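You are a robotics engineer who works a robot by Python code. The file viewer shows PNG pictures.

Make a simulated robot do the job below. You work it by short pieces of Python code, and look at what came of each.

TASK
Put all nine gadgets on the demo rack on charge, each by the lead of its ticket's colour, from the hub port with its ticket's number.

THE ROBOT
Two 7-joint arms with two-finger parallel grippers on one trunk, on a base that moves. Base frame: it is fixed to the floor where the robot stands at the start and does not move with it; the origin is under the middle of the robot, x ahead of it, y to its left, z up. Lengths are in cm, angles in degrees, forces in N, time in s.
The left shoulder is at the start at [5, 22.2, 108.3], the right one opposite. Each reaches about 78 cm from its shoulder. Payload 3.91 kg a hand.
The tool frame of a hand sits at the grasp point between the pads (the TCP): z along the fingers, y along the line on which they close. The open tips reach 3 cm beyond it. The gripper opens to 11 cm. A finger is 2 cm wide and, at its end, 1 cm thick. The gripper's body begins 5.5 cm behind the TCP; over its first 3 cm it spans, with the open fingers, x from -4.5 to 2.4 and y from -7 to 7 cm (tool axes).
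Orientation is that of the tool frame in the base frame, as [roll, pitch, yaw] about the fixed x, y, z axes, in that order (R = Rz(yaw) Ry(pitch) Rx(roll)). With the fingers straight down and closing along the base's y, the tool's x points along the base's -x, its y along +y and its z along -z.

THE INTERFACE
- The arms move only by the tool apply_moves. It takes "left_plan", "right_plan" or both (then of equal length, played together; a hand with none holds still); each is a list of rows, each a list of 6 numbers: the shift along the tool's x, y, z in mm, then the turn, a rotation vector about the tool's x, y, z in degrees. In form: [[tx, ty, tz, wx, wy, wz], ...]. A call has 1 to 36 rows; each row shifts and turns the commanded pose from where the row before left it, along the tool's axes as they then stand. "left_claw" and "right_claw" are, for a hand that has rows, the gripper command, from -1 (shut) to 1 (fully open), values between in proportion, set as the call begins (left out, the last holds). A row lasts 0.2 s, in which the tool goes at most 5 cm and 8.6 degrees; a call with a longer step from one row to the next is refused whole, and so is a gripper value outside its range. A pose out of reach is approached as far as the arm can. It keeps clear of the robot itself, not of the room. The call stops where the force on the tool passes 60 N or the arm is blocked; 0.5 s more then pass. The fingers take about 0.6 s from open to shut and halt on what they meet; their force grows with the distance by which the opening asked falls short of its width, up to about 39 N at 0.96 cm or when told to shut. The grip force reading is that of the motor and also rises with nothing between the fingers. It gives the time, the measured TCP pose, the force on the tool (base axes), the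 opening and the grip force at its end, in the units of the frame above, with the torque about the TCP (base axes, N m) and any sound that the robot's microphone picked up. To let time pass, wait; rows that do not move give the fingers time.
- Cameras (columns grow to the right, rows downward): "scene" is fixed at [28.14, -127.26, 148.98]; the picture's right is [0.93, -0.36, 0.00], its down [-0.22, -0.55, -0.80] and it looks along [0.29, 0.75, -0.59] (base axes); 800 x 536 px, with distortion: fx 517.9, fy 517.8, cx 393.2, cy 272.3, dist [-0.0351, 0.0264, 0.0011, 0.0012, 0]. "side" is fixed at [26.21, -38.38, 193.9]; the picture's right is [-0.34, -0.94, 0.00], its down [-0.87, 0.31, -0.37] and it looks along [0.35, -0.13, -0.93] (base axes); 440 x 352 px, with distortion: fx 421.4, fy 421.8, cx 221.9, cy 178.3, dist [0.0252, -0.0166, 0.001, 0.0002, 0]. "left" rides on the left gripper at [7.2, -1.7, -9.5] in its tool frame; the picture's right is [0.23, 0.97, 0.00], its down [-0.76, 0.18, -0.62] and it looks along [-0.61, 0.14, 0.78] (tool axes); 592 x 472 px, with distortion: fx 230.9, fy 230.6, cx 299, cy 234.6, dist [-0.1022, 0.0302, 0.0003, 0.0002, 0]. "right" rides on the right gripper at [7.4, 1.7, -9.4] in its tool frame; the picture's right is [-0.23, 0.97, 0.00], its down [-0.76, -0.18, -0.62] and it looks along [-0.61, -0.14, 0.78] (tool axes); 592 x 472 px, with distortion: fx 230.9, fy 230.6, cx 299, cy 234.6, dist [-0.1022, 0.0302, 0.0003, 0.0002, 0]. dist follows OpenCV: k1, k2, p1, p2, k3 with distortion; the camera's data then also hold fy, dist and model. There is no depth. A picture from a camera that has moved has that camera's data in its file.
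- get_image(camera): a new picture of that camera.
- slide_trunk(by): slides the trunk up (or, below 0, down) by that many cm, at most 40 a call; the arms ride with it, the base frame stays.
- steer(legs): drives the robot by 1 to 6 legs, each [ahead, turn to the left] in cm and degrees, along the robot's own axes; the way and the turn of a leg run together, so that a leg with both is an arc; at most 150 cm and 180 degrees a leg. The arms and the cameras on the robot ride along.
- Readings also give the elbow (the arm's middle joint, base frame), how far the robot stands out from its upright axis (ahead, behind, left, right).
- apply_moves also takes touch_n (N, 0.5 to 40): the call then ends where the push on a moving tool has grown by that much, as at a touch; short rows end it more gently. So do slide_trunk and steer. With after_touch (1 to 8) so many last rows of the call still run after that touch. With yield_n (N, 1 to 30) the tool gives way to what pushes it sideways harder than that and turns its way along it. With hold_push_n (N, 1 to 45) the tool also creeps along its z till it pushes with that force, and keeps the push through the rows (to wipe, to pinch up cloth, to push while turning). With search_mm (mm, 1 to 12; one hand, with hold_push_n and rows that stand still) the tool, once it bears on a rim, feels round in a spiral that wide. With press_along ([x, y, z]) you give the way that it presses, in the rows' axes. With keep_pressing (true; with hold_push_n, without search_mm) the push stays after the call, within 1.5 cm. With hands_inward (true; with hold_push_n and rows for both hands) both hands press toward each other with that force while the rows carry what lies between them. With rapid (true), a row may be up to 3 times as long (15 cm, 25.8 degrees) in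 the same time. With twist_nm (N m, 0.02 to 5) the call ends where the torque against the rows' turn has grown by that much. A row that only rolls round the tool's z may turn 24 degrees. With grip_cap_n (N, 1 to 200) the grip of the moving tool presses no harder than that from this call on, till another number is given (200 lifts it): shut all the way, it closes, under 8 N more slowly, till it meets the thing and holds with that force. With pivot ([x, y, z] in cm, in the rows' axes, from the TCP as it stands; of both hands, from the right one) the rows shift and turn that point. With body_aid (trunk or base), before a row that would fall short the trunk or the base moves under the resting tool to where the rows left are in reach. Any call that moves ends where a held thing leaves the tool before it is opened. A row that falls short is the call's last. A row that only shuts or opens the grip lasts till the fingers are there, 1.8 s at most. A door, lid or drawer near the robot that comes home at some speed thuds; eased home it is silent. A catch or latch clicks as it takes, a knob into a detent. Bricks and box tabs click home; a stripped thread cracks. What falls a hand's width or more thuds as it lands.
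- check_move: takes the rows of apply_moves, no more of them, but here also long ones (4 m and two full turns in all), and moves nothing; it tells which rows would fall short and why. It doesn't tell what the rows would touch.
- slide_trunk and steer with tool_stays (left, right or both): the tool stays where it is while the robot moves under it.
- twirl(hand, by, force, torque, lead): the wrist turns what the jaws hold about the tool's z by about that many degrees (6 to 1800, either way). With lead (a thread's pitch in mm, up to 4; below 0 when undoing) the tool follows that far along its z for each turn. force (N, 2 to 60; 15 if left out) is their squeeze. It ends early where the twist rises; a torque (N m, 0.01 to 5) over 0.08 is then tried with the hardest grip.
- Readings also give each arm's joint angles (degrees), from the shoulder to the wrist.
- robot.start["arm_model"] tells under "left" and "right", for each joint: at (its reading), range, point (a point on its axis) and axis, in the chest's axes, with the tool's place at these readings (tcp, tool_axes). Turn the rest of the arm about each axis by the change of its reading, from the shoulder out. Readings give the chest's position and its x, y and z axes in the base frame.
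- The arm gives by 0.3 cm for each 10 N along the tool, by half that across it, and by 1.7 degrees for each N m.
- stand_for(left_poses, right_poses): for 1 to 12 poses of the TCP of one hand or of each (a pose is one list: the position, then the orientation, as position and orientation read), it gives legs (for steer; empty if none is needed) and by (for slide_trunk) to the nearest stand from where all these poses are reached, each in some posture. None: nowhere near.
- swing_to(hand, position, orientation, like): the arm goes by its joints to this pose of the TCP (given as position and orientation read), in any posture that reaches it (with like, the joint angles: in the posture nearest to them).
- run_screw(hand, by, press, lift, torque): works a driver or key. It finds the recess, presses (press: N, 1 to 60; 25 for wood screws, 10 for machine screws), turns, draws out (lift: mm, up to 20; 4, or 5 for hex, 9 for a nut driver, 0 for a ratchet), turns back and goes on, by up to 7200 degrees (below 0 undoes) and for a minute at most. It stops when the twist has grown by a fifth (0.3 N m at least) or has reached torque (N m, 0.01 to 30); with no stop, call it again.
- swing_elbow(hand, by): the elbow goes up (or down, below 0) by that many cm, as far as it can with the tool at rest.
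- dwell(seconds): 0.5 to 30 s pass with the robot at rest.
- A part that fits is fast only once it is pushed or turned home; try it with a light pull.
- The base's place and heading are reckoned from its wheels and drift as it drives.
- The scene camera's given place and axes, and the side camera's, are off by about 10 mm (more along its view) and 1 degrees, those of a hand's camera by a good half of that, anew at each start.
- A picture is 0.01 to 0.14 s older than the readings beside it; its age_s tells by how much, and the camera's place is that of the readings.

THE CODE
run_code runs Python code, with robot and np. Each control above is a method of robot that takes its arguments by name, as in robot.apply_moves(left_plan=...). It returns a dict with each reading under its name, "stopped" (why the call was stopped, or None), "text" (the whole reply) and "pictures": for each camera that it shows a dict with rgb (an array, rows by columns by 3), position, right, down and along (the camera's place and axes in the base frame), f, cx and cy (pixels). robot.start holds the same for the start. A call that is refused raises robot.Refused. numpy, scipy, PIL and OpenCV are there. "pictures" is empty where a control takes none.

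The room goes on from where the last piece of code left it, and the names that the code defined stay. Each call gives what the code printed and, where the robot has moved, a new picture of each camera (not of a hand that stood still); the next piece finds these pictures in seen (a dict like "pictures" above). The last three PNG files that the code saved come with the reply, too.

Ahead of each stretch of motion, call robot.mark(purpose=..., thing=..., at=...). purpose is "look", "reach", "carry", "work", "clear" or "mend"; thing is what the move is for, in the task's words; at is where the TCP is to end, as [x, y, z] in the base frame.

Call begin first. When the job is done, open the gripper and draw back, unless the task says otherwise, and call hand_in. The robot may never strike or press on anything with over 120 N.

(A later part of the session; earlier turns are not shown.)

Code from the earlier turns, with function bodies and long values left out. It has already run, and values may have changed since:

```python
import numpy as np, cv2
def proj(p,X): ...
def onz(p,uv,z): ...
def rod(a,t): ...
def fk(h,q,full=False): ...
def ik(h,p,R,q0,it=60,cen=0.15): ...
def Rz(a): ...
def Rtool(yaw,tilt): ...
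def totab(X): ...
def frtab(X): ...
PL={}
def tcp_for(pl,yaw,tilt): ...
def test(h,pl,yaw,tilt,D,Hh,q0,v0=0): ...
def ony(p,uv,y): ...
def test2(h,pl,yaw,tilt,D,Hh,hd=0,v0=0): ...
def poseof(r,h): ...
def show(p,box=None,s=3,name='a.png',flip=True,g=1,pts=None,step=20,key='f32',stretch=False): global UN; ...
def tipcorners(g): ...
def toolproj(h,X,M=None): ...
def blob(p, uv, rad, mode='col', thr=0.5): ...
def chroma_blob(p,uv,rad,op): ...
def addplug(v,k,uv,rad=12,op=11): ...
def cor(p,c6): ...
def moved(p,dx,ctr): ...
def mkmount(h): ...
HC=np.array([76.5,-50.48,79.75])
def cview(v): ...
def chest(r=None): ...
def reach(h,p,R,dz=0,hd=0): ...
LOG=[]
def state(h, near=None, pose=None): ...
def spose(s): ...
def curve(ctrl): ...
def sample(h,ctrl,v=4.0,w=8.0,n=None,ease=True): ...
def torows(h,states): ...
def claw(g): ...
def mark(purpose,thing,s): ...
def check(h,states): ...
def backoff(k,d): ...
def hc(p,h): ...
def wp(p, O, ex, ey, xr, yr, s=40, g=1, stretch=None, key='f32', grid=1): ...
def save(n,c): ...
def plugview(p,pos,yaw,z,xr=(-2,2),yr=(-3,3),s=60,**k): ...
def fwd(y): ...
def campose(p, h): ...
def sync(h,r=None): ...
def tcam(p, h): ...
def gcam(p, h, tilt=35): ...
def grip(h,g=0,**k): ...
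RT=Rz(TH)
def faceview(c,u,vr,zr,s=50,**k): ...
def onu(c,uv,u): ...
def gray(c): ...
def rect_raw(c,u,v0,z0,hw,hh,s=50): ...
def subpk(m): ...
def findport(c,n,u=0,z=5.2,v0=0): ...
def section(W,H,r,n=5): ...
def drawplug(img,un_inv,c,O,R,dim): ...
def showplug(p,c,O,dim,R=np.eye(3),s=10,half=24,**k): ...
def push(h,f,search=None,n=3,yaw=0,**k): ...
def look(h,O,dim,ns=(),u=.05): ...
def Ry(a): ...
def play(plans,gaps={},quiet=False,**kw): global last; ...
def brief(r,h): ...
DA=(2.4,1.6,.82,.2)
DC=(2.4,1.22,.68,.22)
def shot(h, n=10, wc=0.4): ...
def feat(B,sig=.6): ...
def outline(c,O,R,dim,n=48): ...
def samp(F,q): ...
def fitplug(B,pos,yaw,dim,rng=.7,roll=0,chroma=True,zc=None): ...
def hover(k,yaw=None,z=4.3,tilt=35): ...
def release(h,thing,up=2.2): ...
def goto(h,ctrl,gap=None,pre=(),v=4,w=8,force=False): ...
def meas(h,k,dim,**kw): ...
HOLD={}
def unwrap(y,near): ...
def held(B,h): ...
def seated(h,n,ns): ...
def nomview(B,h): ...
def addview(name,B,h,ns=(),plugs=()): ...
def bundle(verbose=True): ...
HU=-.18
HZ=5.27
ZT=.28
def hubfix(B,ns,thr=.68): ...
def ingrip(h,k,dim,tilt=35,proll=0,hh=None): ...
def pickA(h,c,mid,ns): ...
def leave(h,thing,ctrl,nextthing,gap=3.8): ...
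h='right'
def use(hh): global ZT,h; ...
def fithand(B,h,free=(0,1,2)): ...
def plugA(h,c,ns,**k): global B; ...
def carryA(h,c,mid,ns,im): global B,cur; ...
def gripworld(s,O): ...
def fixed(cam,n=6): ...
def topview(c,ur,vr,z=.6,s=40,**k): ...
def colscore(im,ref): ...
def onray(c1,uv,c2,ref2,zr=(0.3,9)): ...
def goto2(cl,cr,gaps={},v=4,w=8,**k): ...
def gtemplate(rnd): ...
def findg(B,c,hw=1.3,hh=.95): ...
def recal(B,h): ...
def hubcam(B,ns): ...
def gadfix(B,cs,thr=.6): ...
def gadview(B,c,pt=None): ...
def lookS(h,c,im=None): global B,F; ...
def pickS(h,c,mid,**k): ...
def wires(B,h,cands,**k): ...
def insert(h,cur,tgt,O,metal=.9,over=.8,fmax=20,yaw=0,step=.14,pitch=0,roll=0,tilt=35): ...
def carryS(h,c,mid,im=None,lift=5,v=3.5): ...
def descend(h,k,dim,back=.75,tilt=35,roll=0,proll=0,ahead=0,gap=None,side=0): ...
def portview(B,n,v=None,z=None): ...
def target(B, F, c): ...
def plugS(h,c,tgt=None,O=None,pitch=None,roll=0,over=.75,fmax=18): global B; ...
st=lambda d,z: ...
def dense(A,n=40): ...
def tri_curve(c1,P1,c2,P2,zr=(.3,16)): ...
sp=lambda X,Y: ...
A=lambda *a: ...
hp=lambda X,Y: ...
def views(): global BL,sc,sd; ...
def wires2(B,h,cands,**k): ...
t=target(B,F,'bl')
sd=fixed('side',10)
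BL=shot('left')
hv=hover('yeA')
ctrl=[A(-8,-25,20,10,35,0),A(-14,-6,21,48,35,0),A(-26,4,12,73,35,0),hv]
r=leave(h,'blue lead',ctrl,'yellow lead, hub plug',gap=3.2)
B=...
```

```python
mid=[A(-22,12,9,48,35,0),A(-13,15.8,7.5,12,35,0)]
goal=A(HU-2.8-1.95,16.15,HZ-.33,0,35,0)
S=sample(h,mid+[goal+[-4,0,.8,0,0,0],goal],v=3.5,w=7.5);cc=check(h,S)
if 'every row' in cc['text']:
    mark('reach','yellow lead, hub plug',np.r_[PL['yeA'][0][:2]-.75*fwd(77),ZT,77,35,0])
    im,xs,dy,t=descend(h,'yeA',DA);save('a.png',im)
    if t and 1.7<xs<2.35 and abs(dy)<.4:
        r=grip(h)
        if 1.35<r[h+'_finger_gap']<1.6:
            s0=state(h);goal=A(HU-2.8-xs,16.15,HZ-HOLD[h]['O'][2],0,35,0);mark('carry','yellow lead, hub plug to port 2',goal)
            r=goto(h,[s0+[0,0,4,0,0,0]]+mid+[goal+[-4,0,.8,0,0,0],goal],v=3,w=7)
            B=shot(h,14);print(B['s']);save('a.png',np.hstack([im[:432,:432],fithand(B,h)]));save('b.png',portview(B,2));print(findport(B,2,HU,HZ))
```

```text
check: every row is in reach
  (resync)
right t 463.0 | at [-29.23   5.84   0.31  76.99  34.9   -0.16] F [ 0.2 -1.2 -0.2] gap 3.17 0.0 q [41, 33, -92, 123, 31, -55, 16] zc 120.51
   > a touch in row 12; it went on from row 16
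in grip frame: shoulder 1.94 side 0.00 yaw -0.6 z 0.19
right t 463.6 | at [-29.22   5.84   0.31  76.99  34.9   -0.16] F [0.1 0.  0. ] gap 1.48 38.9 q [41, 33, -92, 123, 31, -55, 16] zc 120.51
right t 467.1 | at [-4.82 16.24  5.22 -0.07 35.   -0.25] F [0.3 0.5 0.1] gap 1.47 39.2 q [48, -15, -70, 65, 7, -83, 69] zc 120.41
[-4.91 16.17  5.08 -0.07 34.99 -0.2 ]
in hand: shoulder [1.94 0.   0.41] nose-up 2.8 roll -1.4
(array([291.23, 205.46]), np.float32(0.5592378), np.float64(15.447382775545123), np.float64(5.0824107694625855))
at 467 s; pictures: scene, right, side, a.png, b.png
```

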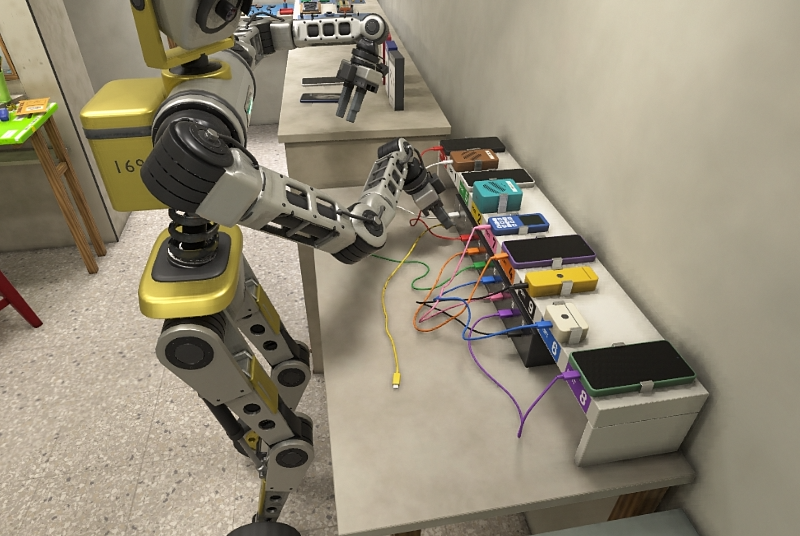

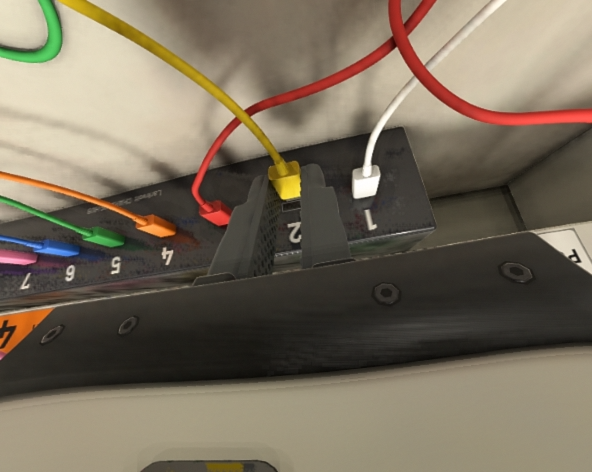

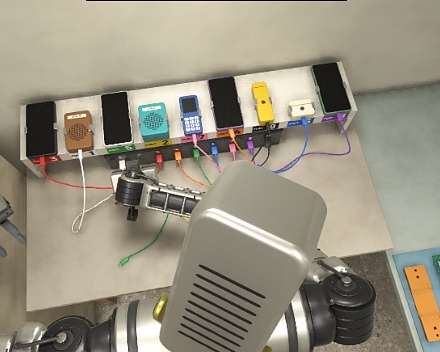

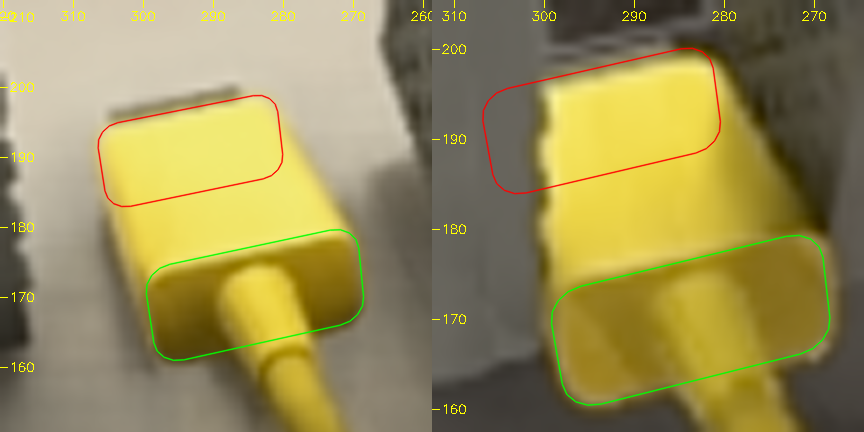

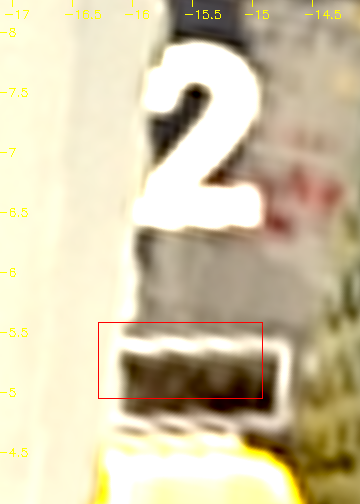

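```python
save('a.png',faceview(B,-.18,(-8,23),(3.5,9),45,g=.8,grid=1))
save('b.png',wires2(B,h,[([1.94,0,.33],0),([1.94,0,.37],1),([1.94,0,.41],2.8)],g=.9))
print(totab(B['position']))
im=faceview(B,-.18,(-8,23),(6.2,8.2),100,g=1,grid=None) if False else None
# numeral centroids on the plane u=-0.18
vs=np.arange(-8,23,.02);zs=np.arange(6.0,8.4,.02);V,Z=np.meshgrid(vs,zs)
X=np.stack([np.full_like(V,-.18),V,Z],-1).reshape(-1,3);uv=proj(B,np.array([frtab(x) for x in X[:1]]))
Wd=(RT@X.T).T+HC;uv=proj(B,Wd);G=cv2.remap(B['f32'].min(2),uv[:,0].reshape(V.shape).astype('f'),uv[:,1].reshape(V.shape).astype('f'),cv2.INTER_LINEAR)
for n in(1,2,4,5,6):
    m=(abs(V-(5-n)*5.2)<1.2);g=G*m;th=(np.percentile(G[m],97)+np.median(G[m]))/2;k=g>th
    print(n,(5-n)*5.2,np.round([V[k].min(),V[k].max(),(V[k].min()+V[k].max())/2-(5-n)*5.2,Z[k].min(),Z[k].max()],2))
```

```text
[-15.49  18.05  12.01]
1 20.8 [20.46 21.   -0.07  6.46  7.9 ]
2 15.600000000000001 [15.   15.94 -0.13  6.42  7.86]
4 5.2 [ 4.42  5.48 -0.25  6.42  7.88]
5 0.0 [-0.8   0.12 -0.34  6.4   7.84]
6 -5.2 [-6.12 -5.14 -0.43  6.36  7.8 ]
at 467 s; pictures: a.png, b.png
```

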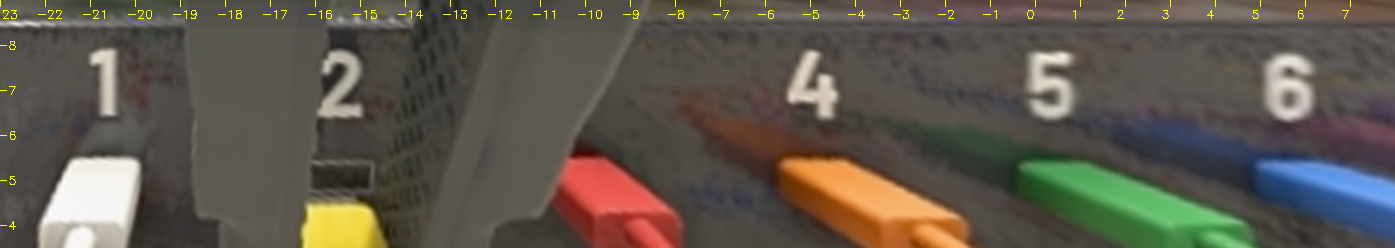

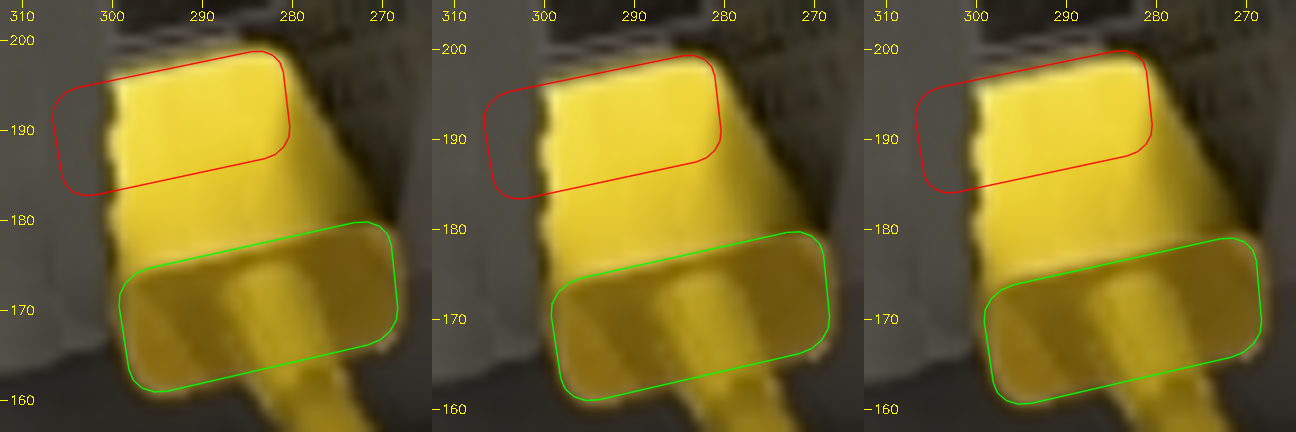

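```python
O=np.array([1.94,0,.36]);tg=np.array([-.36,15.46,5.17])
mark('work','yellow lead, hub plug into port 2',[*(tg-O),0,35,0])
ok=insert(h,B['s'],tg,O,pitch=1)
B=shot(h,12);print('snap',ok,tg-B['s'][:3])
sc=fixed('scene',10)
p,y,im=fitplug(sc,totab(onz(sc,(396.5,378),HC[2]+.5))[:2],-100,DC);print(p,y);PL['yeS']=(p,y);save('b.png',im)
save('a.png',topview(sc,(-38,2),(-45,42),s=14,grid=2))
```

```text
right t 471.4 | at [-1.98 15.54  4.73  0.31 33.7   0.17] F [0.6 1.3 0.1] gap 1.47 39.2 q [50, -16, -67, 58, 10, -78, 65] zc 120.41
   > heard: snap
snap True [ 1.72 -0.01  0.43]
[-22.9  -22.34] -107.60935662223557
at 471 s; pictures: scene, right, side, b.png, a.png
```

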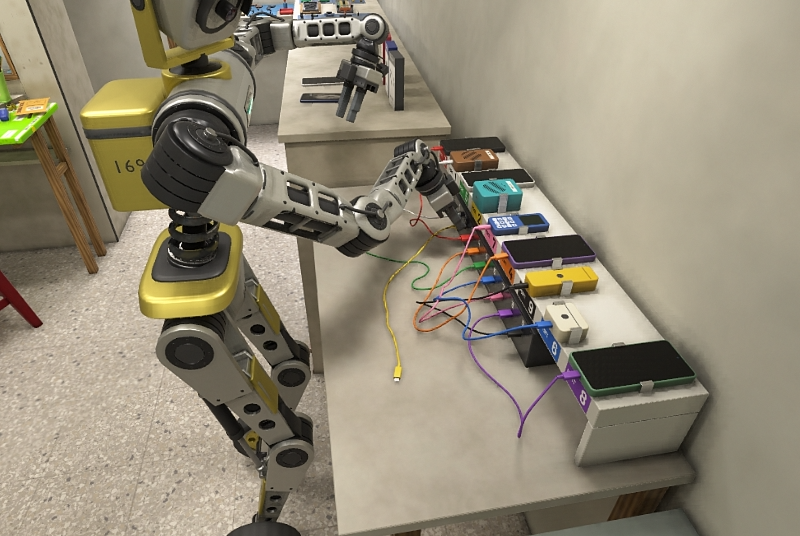

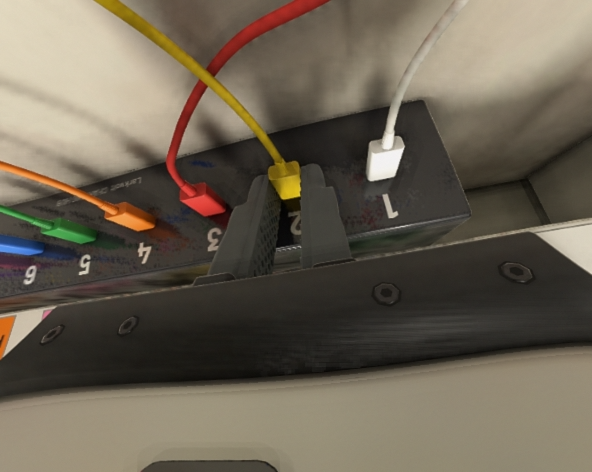

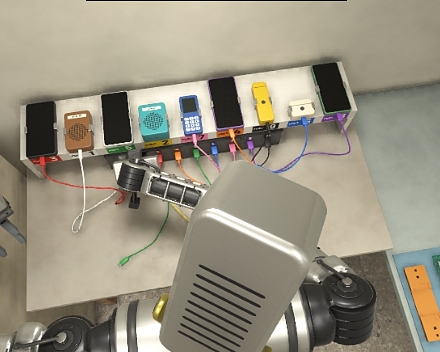

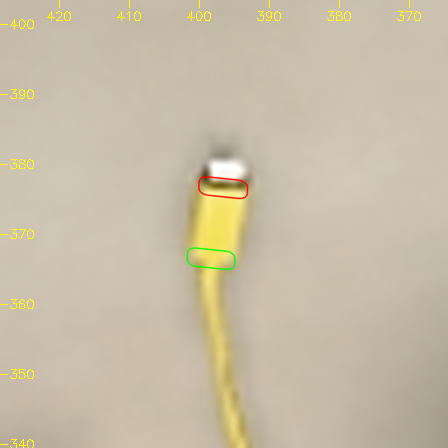

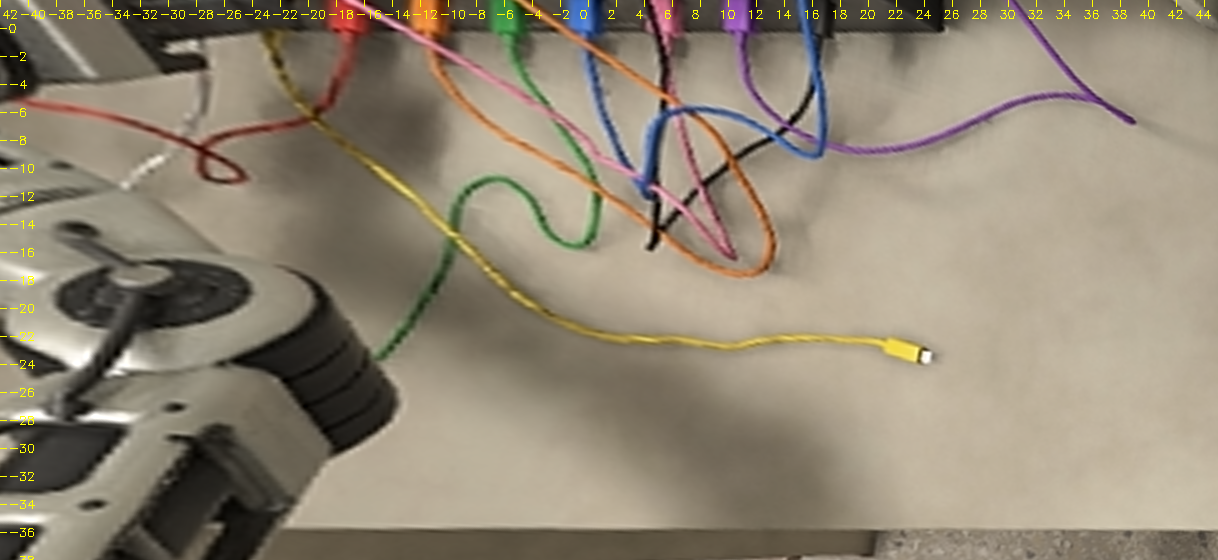

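```python
s0=state('right');hy=hover('yeS');hg=hover('grS');print(hy,hg)
dn=lambda s:s-[0,0,4.2,0,0,0]
print('right->yellow');cr=[s0+[-1.5,0,2.5,0,0,0],A(-9,13,14,-10,35,0),A(-13,0,21,-40,30,0),A(-20,-20,16,-95,33,0),hy];check('right',np.vstack([sample('right',cr),dn(hy)]))
print('left->green');hgl=hg-[0,0,0,360,0,0];cl=[A(-27,32,16,-205,33,0),hgl];check('left',np.vstack([sample('left',cl),dn(hgl)]))
print('right->green');check('right',np.vstack([sample('right',[s0+[-1.5,0,2.5,0,0,0],A(-10,16,13,15,35,0),A(-23,21,12,90,35,0),hg]),dn(hg)]))
print('left->yellow');check('left',np.vstack([sample('left',[A(-24,10,24,-120,30,0),A(-23,-19,15,-108,35,0),hy]),dn(hy)]))
```

```text
[ -22.66  -21.58    4.3  -107.61   35.      0.  ] [-26.81  22.8    4.3  121.58  35.     0.  ]
right->yellow
check: right hand would fall short: row 15, 16, 17 (row 15: joint 6, 7 at its end (1 is at the shoulder); short by 3.5 cm and 8.0 degrees; another posture of the arm reaches the last pose; with body_aid the robot looks for a place from which the rows are in reach)
left->green
check: left hand would fall short: row 12, 13, 14, 15 (row 12: the arm would meet the other arm; short by 2.9 cm and 7.0 degrees; the last pose is in reach with the trunk moved by -25.0 cm; with body_aid the robot looks for a place from which the rows are in reach)
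right->green
check: every row is in reach
left->yellow
check: left hand would fall short: row 10, 11, 12, 13, 14, 15, 16, 17, 18, 19, 20, 21 (row 10: the arm would meet the other arm; short by 3.3 cm and 2.0 degrees; the last pose is in reach with the trunk moved by -25.0 cm; with body_aid the robot looks for a place from which the rows are in reach)
at 471 s; pictures: scene, side
```

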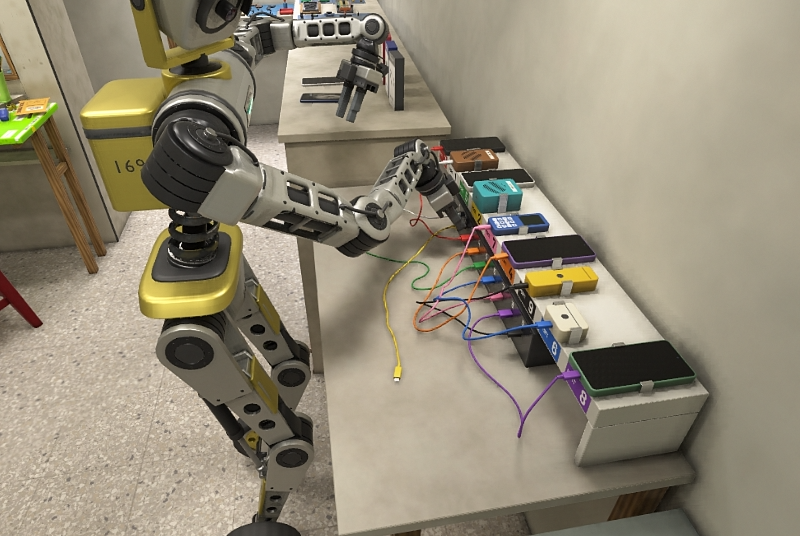

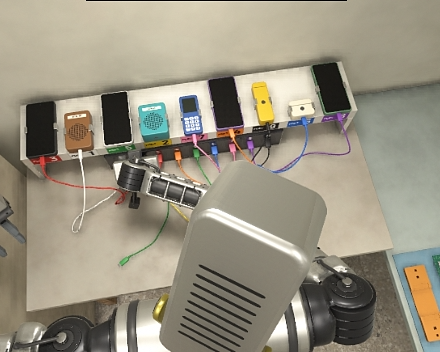

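```python
r=leave(h,'yellow lead',[A(-10,16,13,15,35,0),A(-23,21,12,90,35,0),hg],'green lead, gadget plug',gap=2.8)
if r: B=meas(h,'grS',DC)
```

```text
right t 475.8 | at [-26.57  22.84   4.34 121.5   34.9    0.  ] F [-0.8 -0.2  0.5] gap 2.86 0.1 q [51, -5, -82, 81, 74, -68, -45] zc 120.41
grS was [-27.23  23.48] 121.6 now [-27.31  23.18] 122.5 hand [-26.66  22.78   4.34 121.43  34.9    0.07]
at 476 s; pictures: scene, right, side, a.png
```

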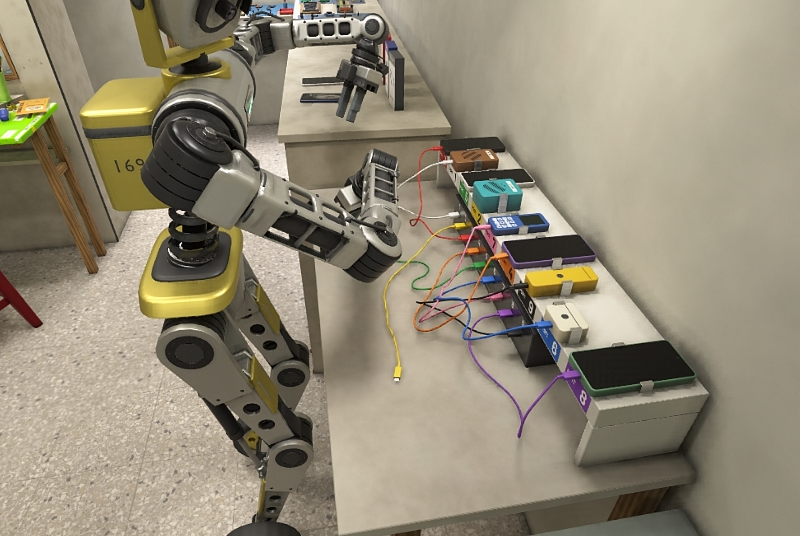

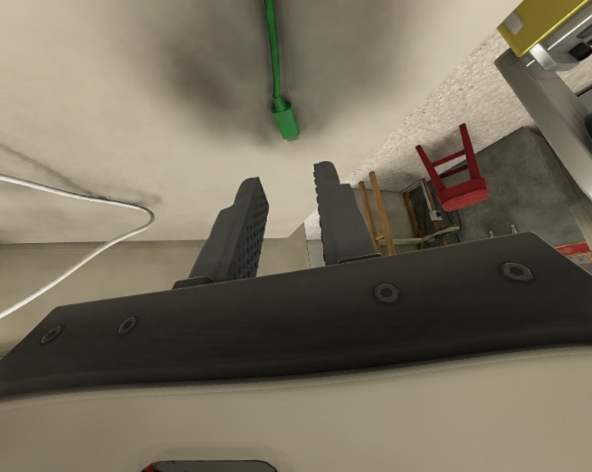

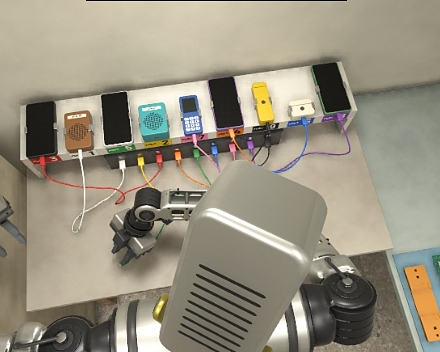

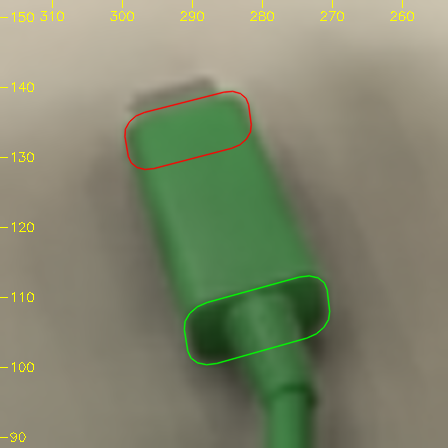

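```python
mid=[A(-22,21.5,13,85,35,0),A(-14,20.3,15.5,25,35,0)]
goal=A(-5.1,20.3,14.25,0,35,0)
S=sample(h,[state(h)+[0,0,1,0,0,0]]+mid+[goal+[-4,0,.5,0,0,0],goal,goal+[3.5,-.7,0,0,0,0]],v=3.5,w=7.5);cc=check(h,S)
if 'every row' in cc['text']:
    mark('reach','green lead, gadget plug',np.r_[PL['grS'][0][:2]-.68*fwd(122),ZT,122,35,0])
    pickS(h,'gr',mid,v=3.0)
```

```text
check: every row is in reach
  (resync)
right t 480.0 | at [-26.79  22.46   0.3  122.3   34.9    0.  ] F [-1.   1.   0.1] gap 2.86 0.0 q [48, -5, -83, 76, 73, -65, -51] zc 120.41
   > a touch in row 12; it went on from row 16
in grip frame: shoulder 2.11 side -0.06 yaw -0.3 z 0.26
right t 480.5 | at [-26.79  22.45   0.29 122.3   34.9    0.  ] F [-0.1  0.1 -0.3] gap 1.05 39.2 q [48, -5, -83, 76, 73, -65, -51] zc 120.41
right t 485.0 | at [-5.12 20.39 14.44 -0.04 35.2   0.08] F [ 0.1 -0.4 -0.3] gap 1.05 38.8 q [62, -22, -72, 62, 19, -91, 72] zc 120.69
sockets [('gr', 0.7, np.float64(-0.11), np.float64(-0.11)), ('ye', 0.96, np.float64(-0.2), np.float64(-0.11))]
hand [-5.27 20.34 14.35 -0.04 35.19  0.07]
in hand: shoulder [2.11 0.   0.38] nose-up 9.3 roll 1.6
at 485 s; pictures: scene, right, side, a.png
```

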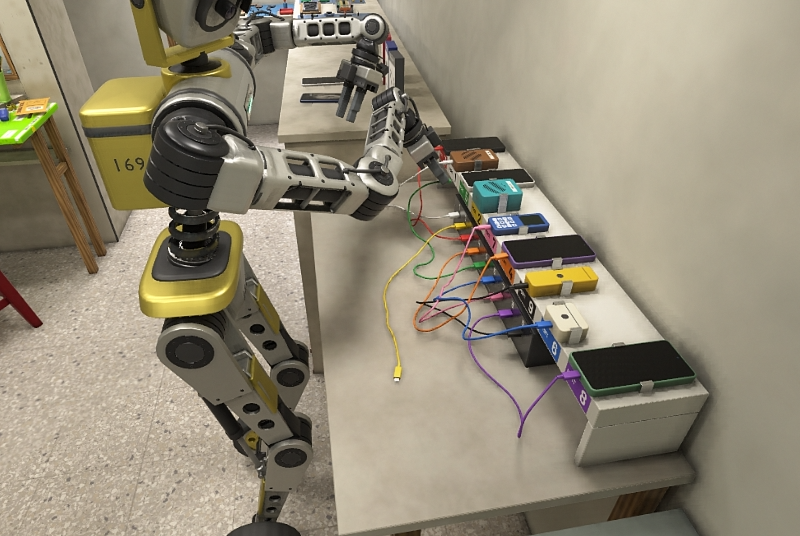

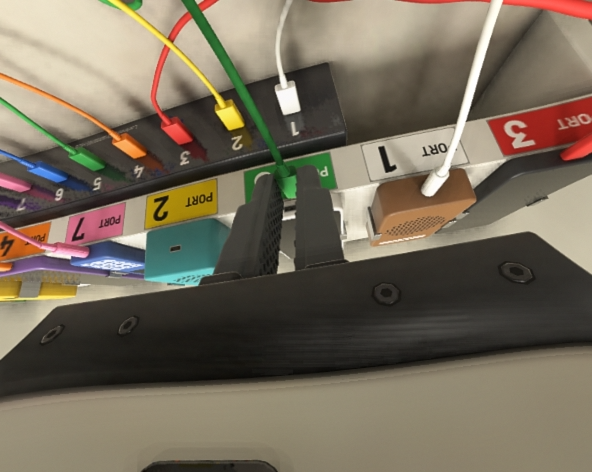

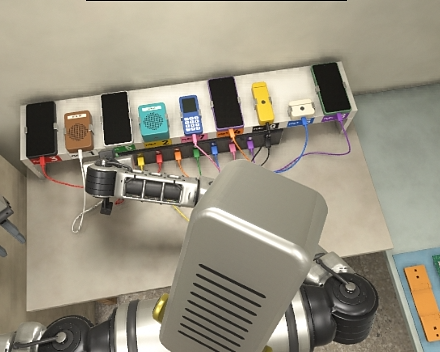

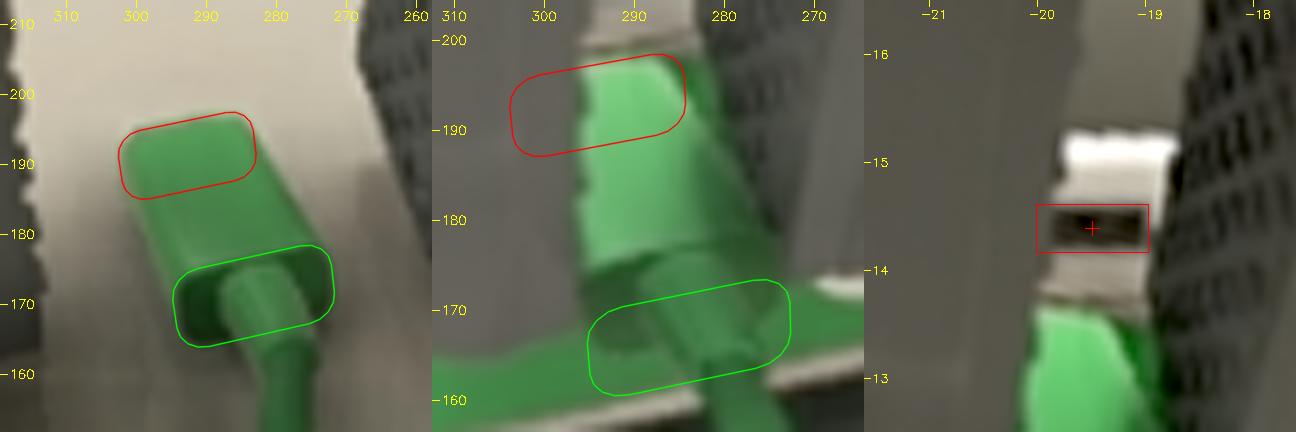

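```python
print(HOLD[h]['O']);t=target(B,F,'gr');print(t)
save('a.png',wires2(B,h,[([2.11,0,.27],0),([2.11,0,.31],1),([2.11,0,.35],2.5)],g=.8))
save('b.png',np.hstack([faceview(B,-.38,(18,21),(13,16),180,g=.9,grid=.25),faceview(B,-.38,(8.3,11.3),(14.3,17.3),180,g=.9,grid=.25)]))
```

```text
[2.11 0.   0.26]
model [-0.32 19.5  14.43] own [-0.32 19.51 14.44] 0.6981748
[-0.32 19.5  14.43]
at 485 s; pictures: a.png, b.png
```

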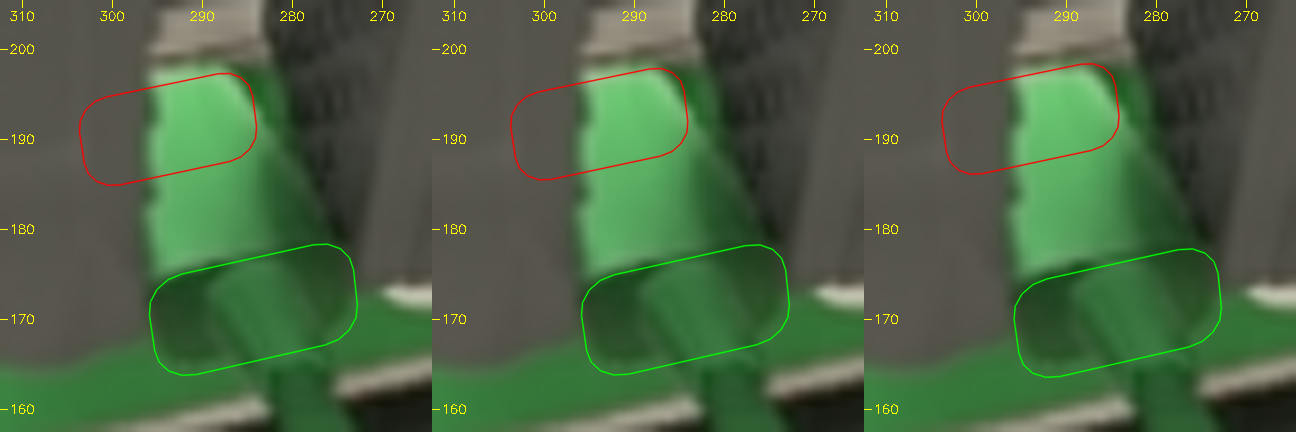

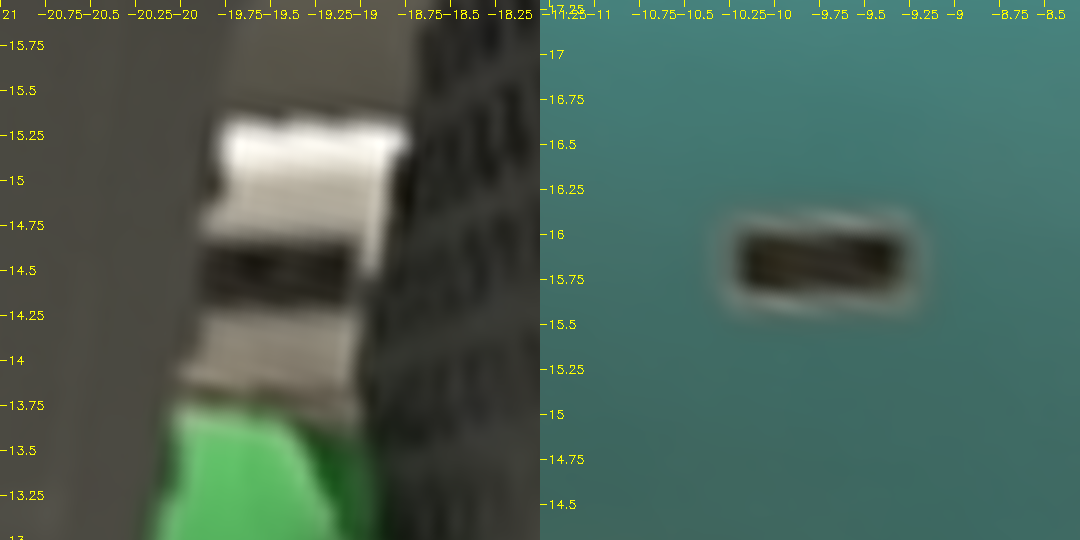

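```python
B2=shot(h,30)
c=gcam(B2,h,35)
ims=[showplug(B2,c,[2.11,0,.33],DC,R=Ry(-1.5)@rod([1,0,0],np.radians(a)),s=12,half=20,g=.9,stretch=[1,97]) for a in(0,5)]
raw=show(B2,(268,160,308,200),12,None,g=.9,stretch=[1,97])
save('a.png',np.hstack([raw[:ims[0].shape[0]]]+ims) if raw.shape[0]>=ims[0].shape[0] else raw)
```

```text
at 485 s; pictures: a.png
```

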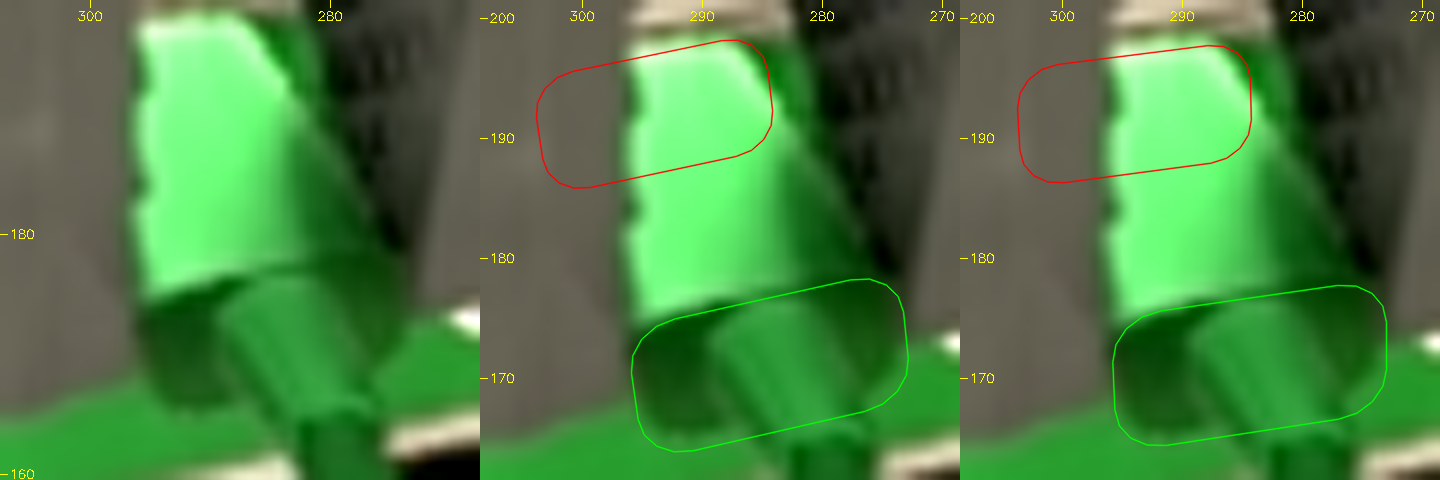

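```python
ok=plugS(h,'gr',tgt=[-.38,19.5,14.47],O=[2.11,0,.335],pitch=.8)
sc=fixed('scene',10)
p,y,im=fitplug(sc,PL['yeS'][0],PL['yeS'][1],DC);print(p,y);PL['yeS']=(p,y)
hy=hover('yeS');s0=state('right')
cr=[s0+[-1.5,0,2.5,0,0,0],A(-7,12,22,0,33,0),A(-10,-15,26,0,30,0),A(-14,-47,25,0,28,0)]
cl=[A(-24,43,22,-150,28,0),A(-24,38,23,-145,28,0),A(-25,15,22,-125,30,0),A(-23,-17,15,-108,35,0),hy]
n=26;Sr=sample('right',cr,n=n-4);Sl=sample('left',cl,n=n-4)
PLn={'right':np.vstack([s0,Sr,[Sr[-1]]*4]),'left':np.vstack([[state('left')]*5,Sl])}
T={k:np.vstack([S,S[-1]-([0,0,4.2,0,0,0] if k=='left' else np.zeros(6))]) for k,S in PLn.items()}
print(robot.check_move(**{k+'_plan':torows(k,S) for k,S in T.items()})['text'])
print([max(np.linalg.norm(spose(a)[0]-spose(b)[0]) for a,b in zip(S,S[1:])) for S in PLn.values()])
```

```text
(resync)
right t 489.9 | at [-3.31 19.48 14.17 -0.17 34.1  -0.25] F [-0.2  0.2  0.1] gap 1.05 39.2 q [63, -22, -70, 59, 20, -88, 69] zc 120.69
   > a touch in row 17; it went on from row 20
snap False socket from finger corner [ 3.02 -0.03  0.39] assumed [2.11 0.   0.34]
[-22.9  -22.34] -107.6473441121071
every row is in reach
[np.float64(3.5286991274346993), np.float64(3.473815227268574)]
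at 490 s; pictures: scene, right, side, a.png
```

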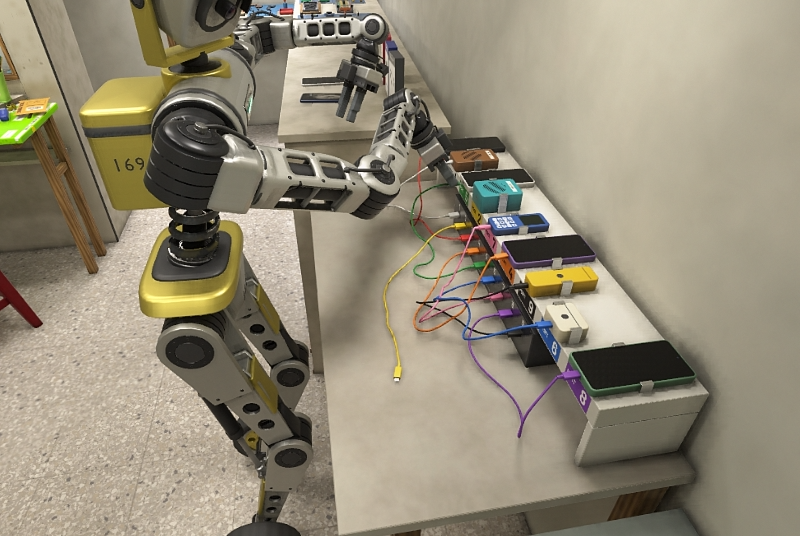

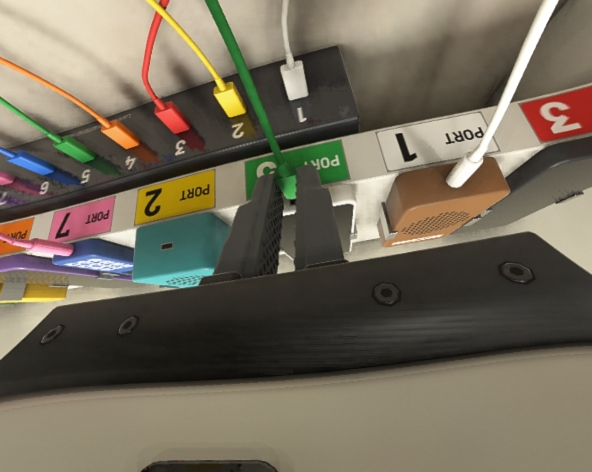

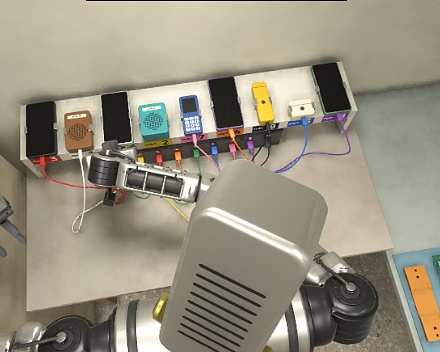

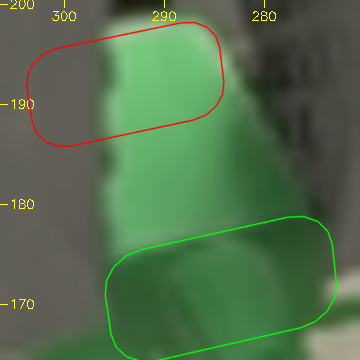

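```python
print(LOG[-1]['text'][:1500])
B3=shot(h,20);print(B3['s'],state(h))
save('a.png',np.vstack([np.hstack([faceview(X,-.38,(17,22),(12.5,16),110,g=.9,grid=.5),faceview(X,-.38,(7.3,12.3),(13.8,17.3),110,g=.9,grid=.5)]) for X in(B2,B3)]))
save('b.png',np.hstack([show(X,(262,158,312,218),11,None,g=.9,stretch=[1,99]) for X in(B2,B3)]))
sd=fixed('side',16);sc=fixed('scene',16);show(sc,(425,160,485,200),16,'c.png',flip=False)
print(findg(B2,'ye'),findg(B3,'ye'))
```

```text
t: 489.9
left_position: [60.98, -3.89, 104.88]
left_orientation: [179.8, 27.4, 19.6]
left_ft_force: [-0.1, -0.1, -0.5]
left_torque: [0.05, -0.01, 0.0]
left_finger_gap: 3.36
left_finger_force: 0.1
left_joint angles: [67.1, 84.8, -63.4, 102.2, 110.6, -111.7, -127.0]
left_elbow: [43.12, 10.72, 119.38]
right_position: [75.99, -30.55, 96.96]
right_orientation: [-179.7, 34.1, 169.4]
right_ft_force: [-0.2, 0.2, 0.1]
right_torque: [-0.01, 0.02, 0.01]
right_finger_gap: 1.05
right_finger_force: 39.2
right_joint angles: [62.6, -21.9, -70.4, 58.6, 19.9, -88.3, 69.4]
right_elbow: [50.44, -52.89, 108.91]
right joints allow a turn about the tool's z of: [10.0, -260.0]
a touch in row 17; it went on from row 20
trunk travel left (down, up): [-44.8, 3.4]
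robot x, y, heading: [23.53, -37.5, -11.3]
stands out: [52.4, 29.3, 57.4, 29.3]
chest position: [23.52, -37.81, 120.69]
chest axes: [[0.9799, -0.1994, -0.0001], [0.1994, 0.9799, 0.0], [0.0001, 0.0, 1.0]]
[-3.4  19.53 14.08 -0.16 34.13 -0.22] [-3.31 19.48 14.17 -0.17 34.1  -0.25]
(array([174.87, 248.09]), np.float32(0.96171886), np.float64(9.600137295322494), np.float64(15.781972436010838)) (array([166.5 , 245.76]), np.float32(0.9739862), np.float64(9.57500772356987), np.float64(15.850886427164077))
at 490 s; pictures: a.png, b.png, c.png
```

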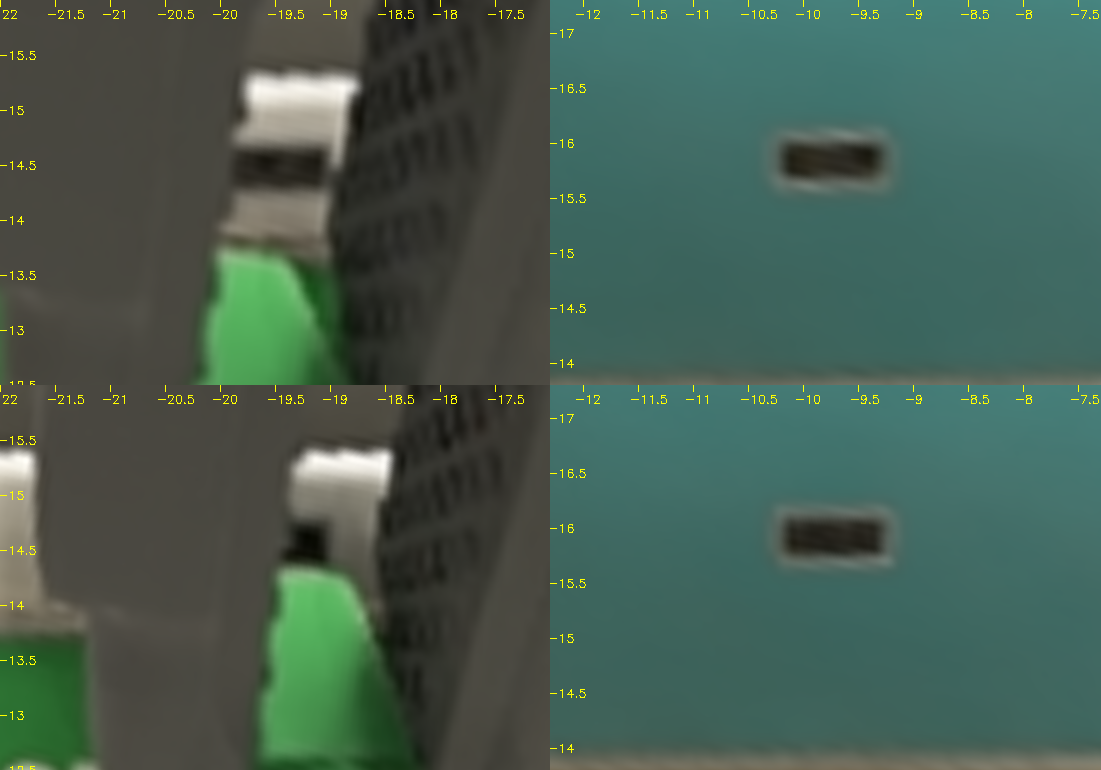

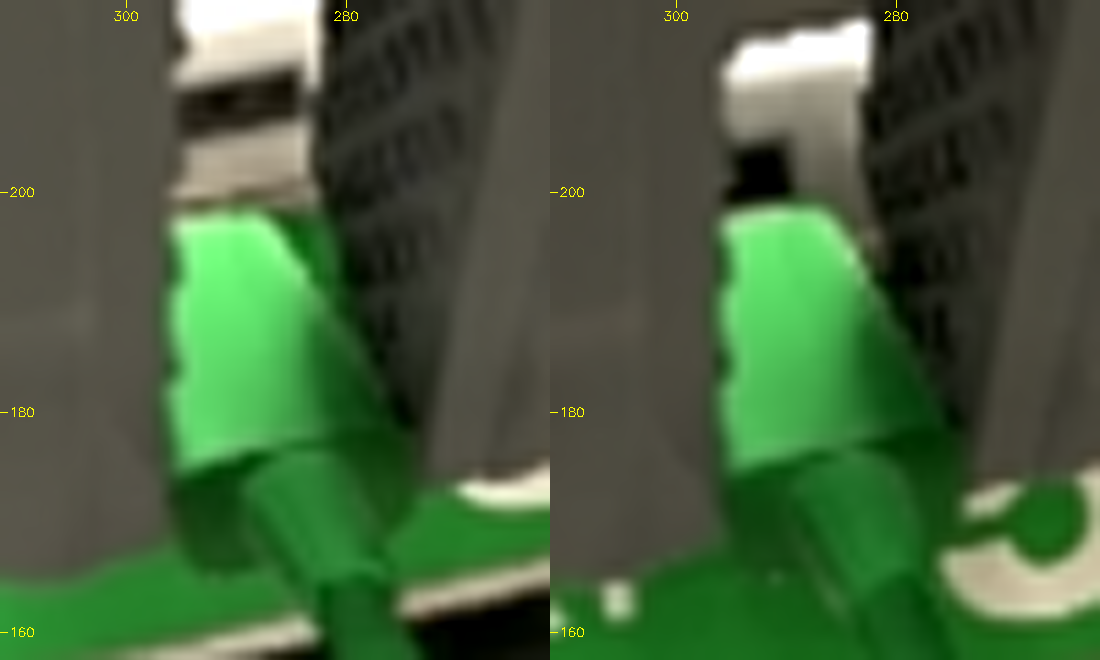

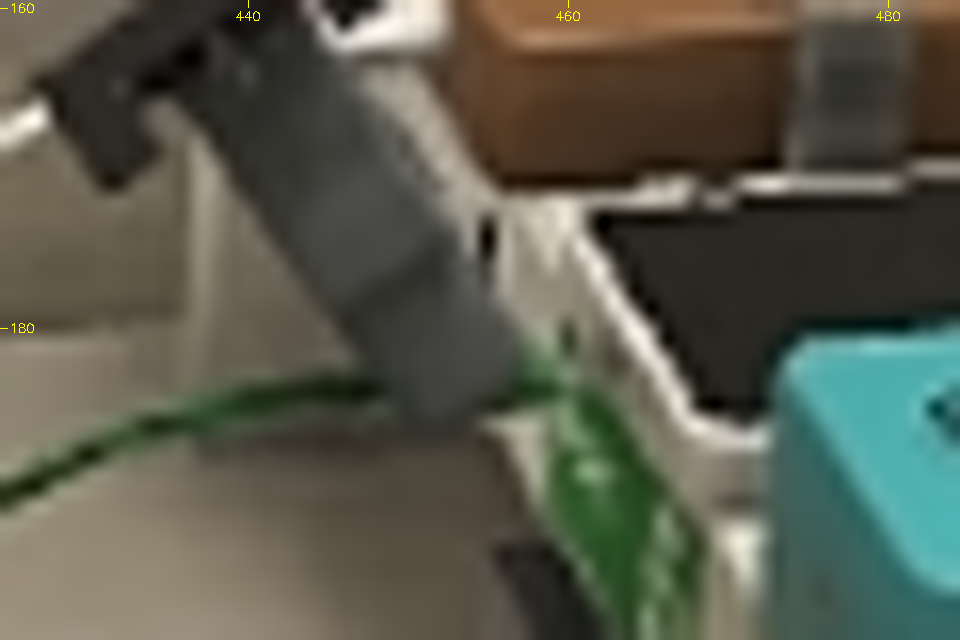

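```python
B=B3
ok=plugS(h,'gr',tgt=[-.33,19.49,14.53],O=[2.11,0,.335],pitch=.8)
```

```text
right t 494.3 | at [-2.35 19.49 14.2  -0.17 33.8  -0.25] F [-3.5 -0.  -1.2] gap 1.05 39.5 q [66, -22, -73, 55, 24, -86, 70] zc 120.67
   > heard: snap
snap True socket from finger corner [ 2.01 -0.03  0.27] assumed [2.11 0.   0.34]
at 494 s; pictures: scene, right, side
```

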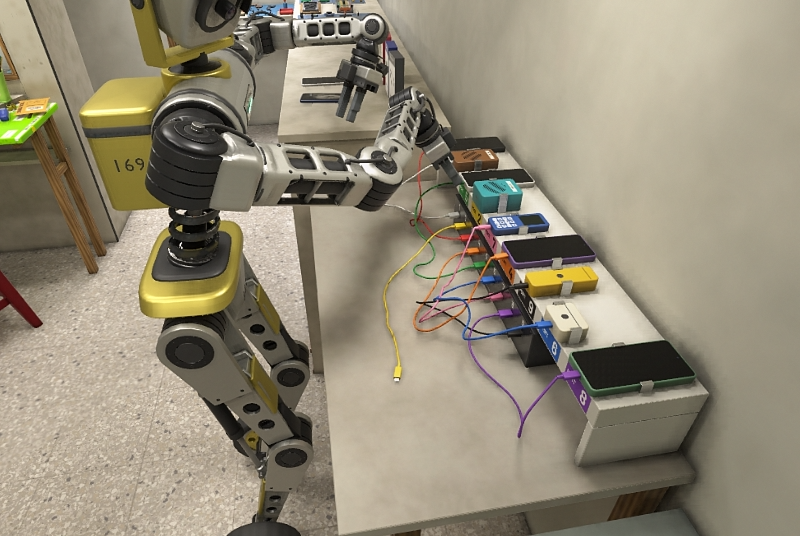

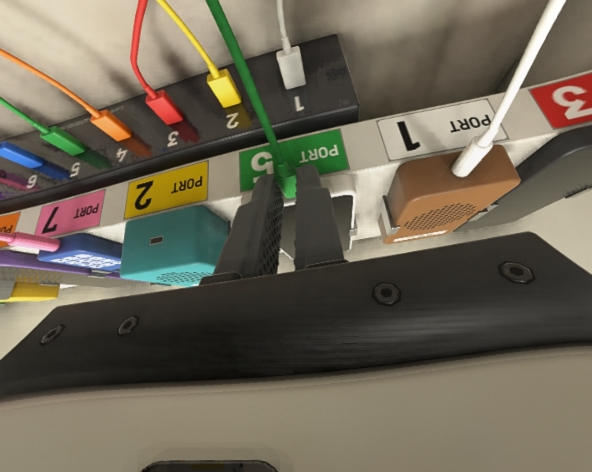

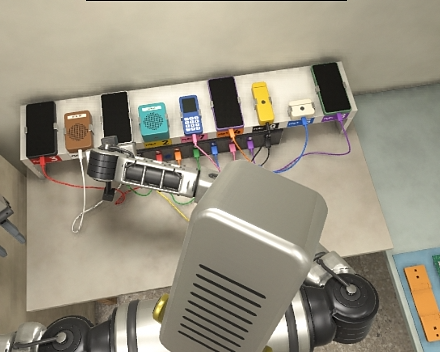

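```python
s0=state('right');hy=hover('yeS')
cr=[s0+[-1.5,0,2.5,0,0,0],A(-7,12,22,0,33,0),A(-10,-15,26,0,30,0),A(-14,-48,26,0,28,0)]
cl=[A(-24,36,23,-143,28,0),A(-25,15,22,-125,30,0),A(-23,-17,15,-108,35,0),hy]
n=29;Sr=sample('right',cr,n=n-6);Sl=sample('left',cl,n=n-6)
PLn={'right':np.vstack([s0,Sr,[Sr[-1]]*6]),'left':np.vstack([[state('left')]*7,Sl])}
T={k:np.vstack([S,S[-1]-([0,0,4.2,0,0,0] if k=='left' else np.zeros(6))]) for k,S in PLn.items()}
t=robot.check_move(**{k+'_plan':torows(k,S) for k,S in T.items()})['text'];print(t)
if 'every row' in t:
    mark('reach','yellow lead, gadget plug',hy)
    r=play(PLn,{'right':3.0,'left':2.8})
    use('left');B=meas(h,'yeS',DC);save('b.png',plugview(B,PL['yeS'][0],PL['yeS'][1],.6,xr=(-5,5),yr=(-5,5),s=50))
```

```text
every row is in reach
right t 501.0 | at [-14.03 -47.83  25.67   0.34  28.3    0.26] F [-0.1 -0.6  0.4] gap 2.96 0.0 q [62, 99, -57, 105, 92, -66, 6] zc 120.69
left t 501.0 | at [ -22.47  -21.78    4.23 -107.4    34.6     0.58] F [0.3 0.7 0.1] gap 2.78 0.2 q [57, -10, -87, 72, 73, -56, -31] zc 120.69
yeS was [-22.9  -22.34] -107.6 now [-23.06 -22.47] -107.1 hand [ -22.57  -21.69    4.28 -107.47   34.58    0.54]
at 501 s; pictures: scene, right, left, side, a.png, b.png
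```

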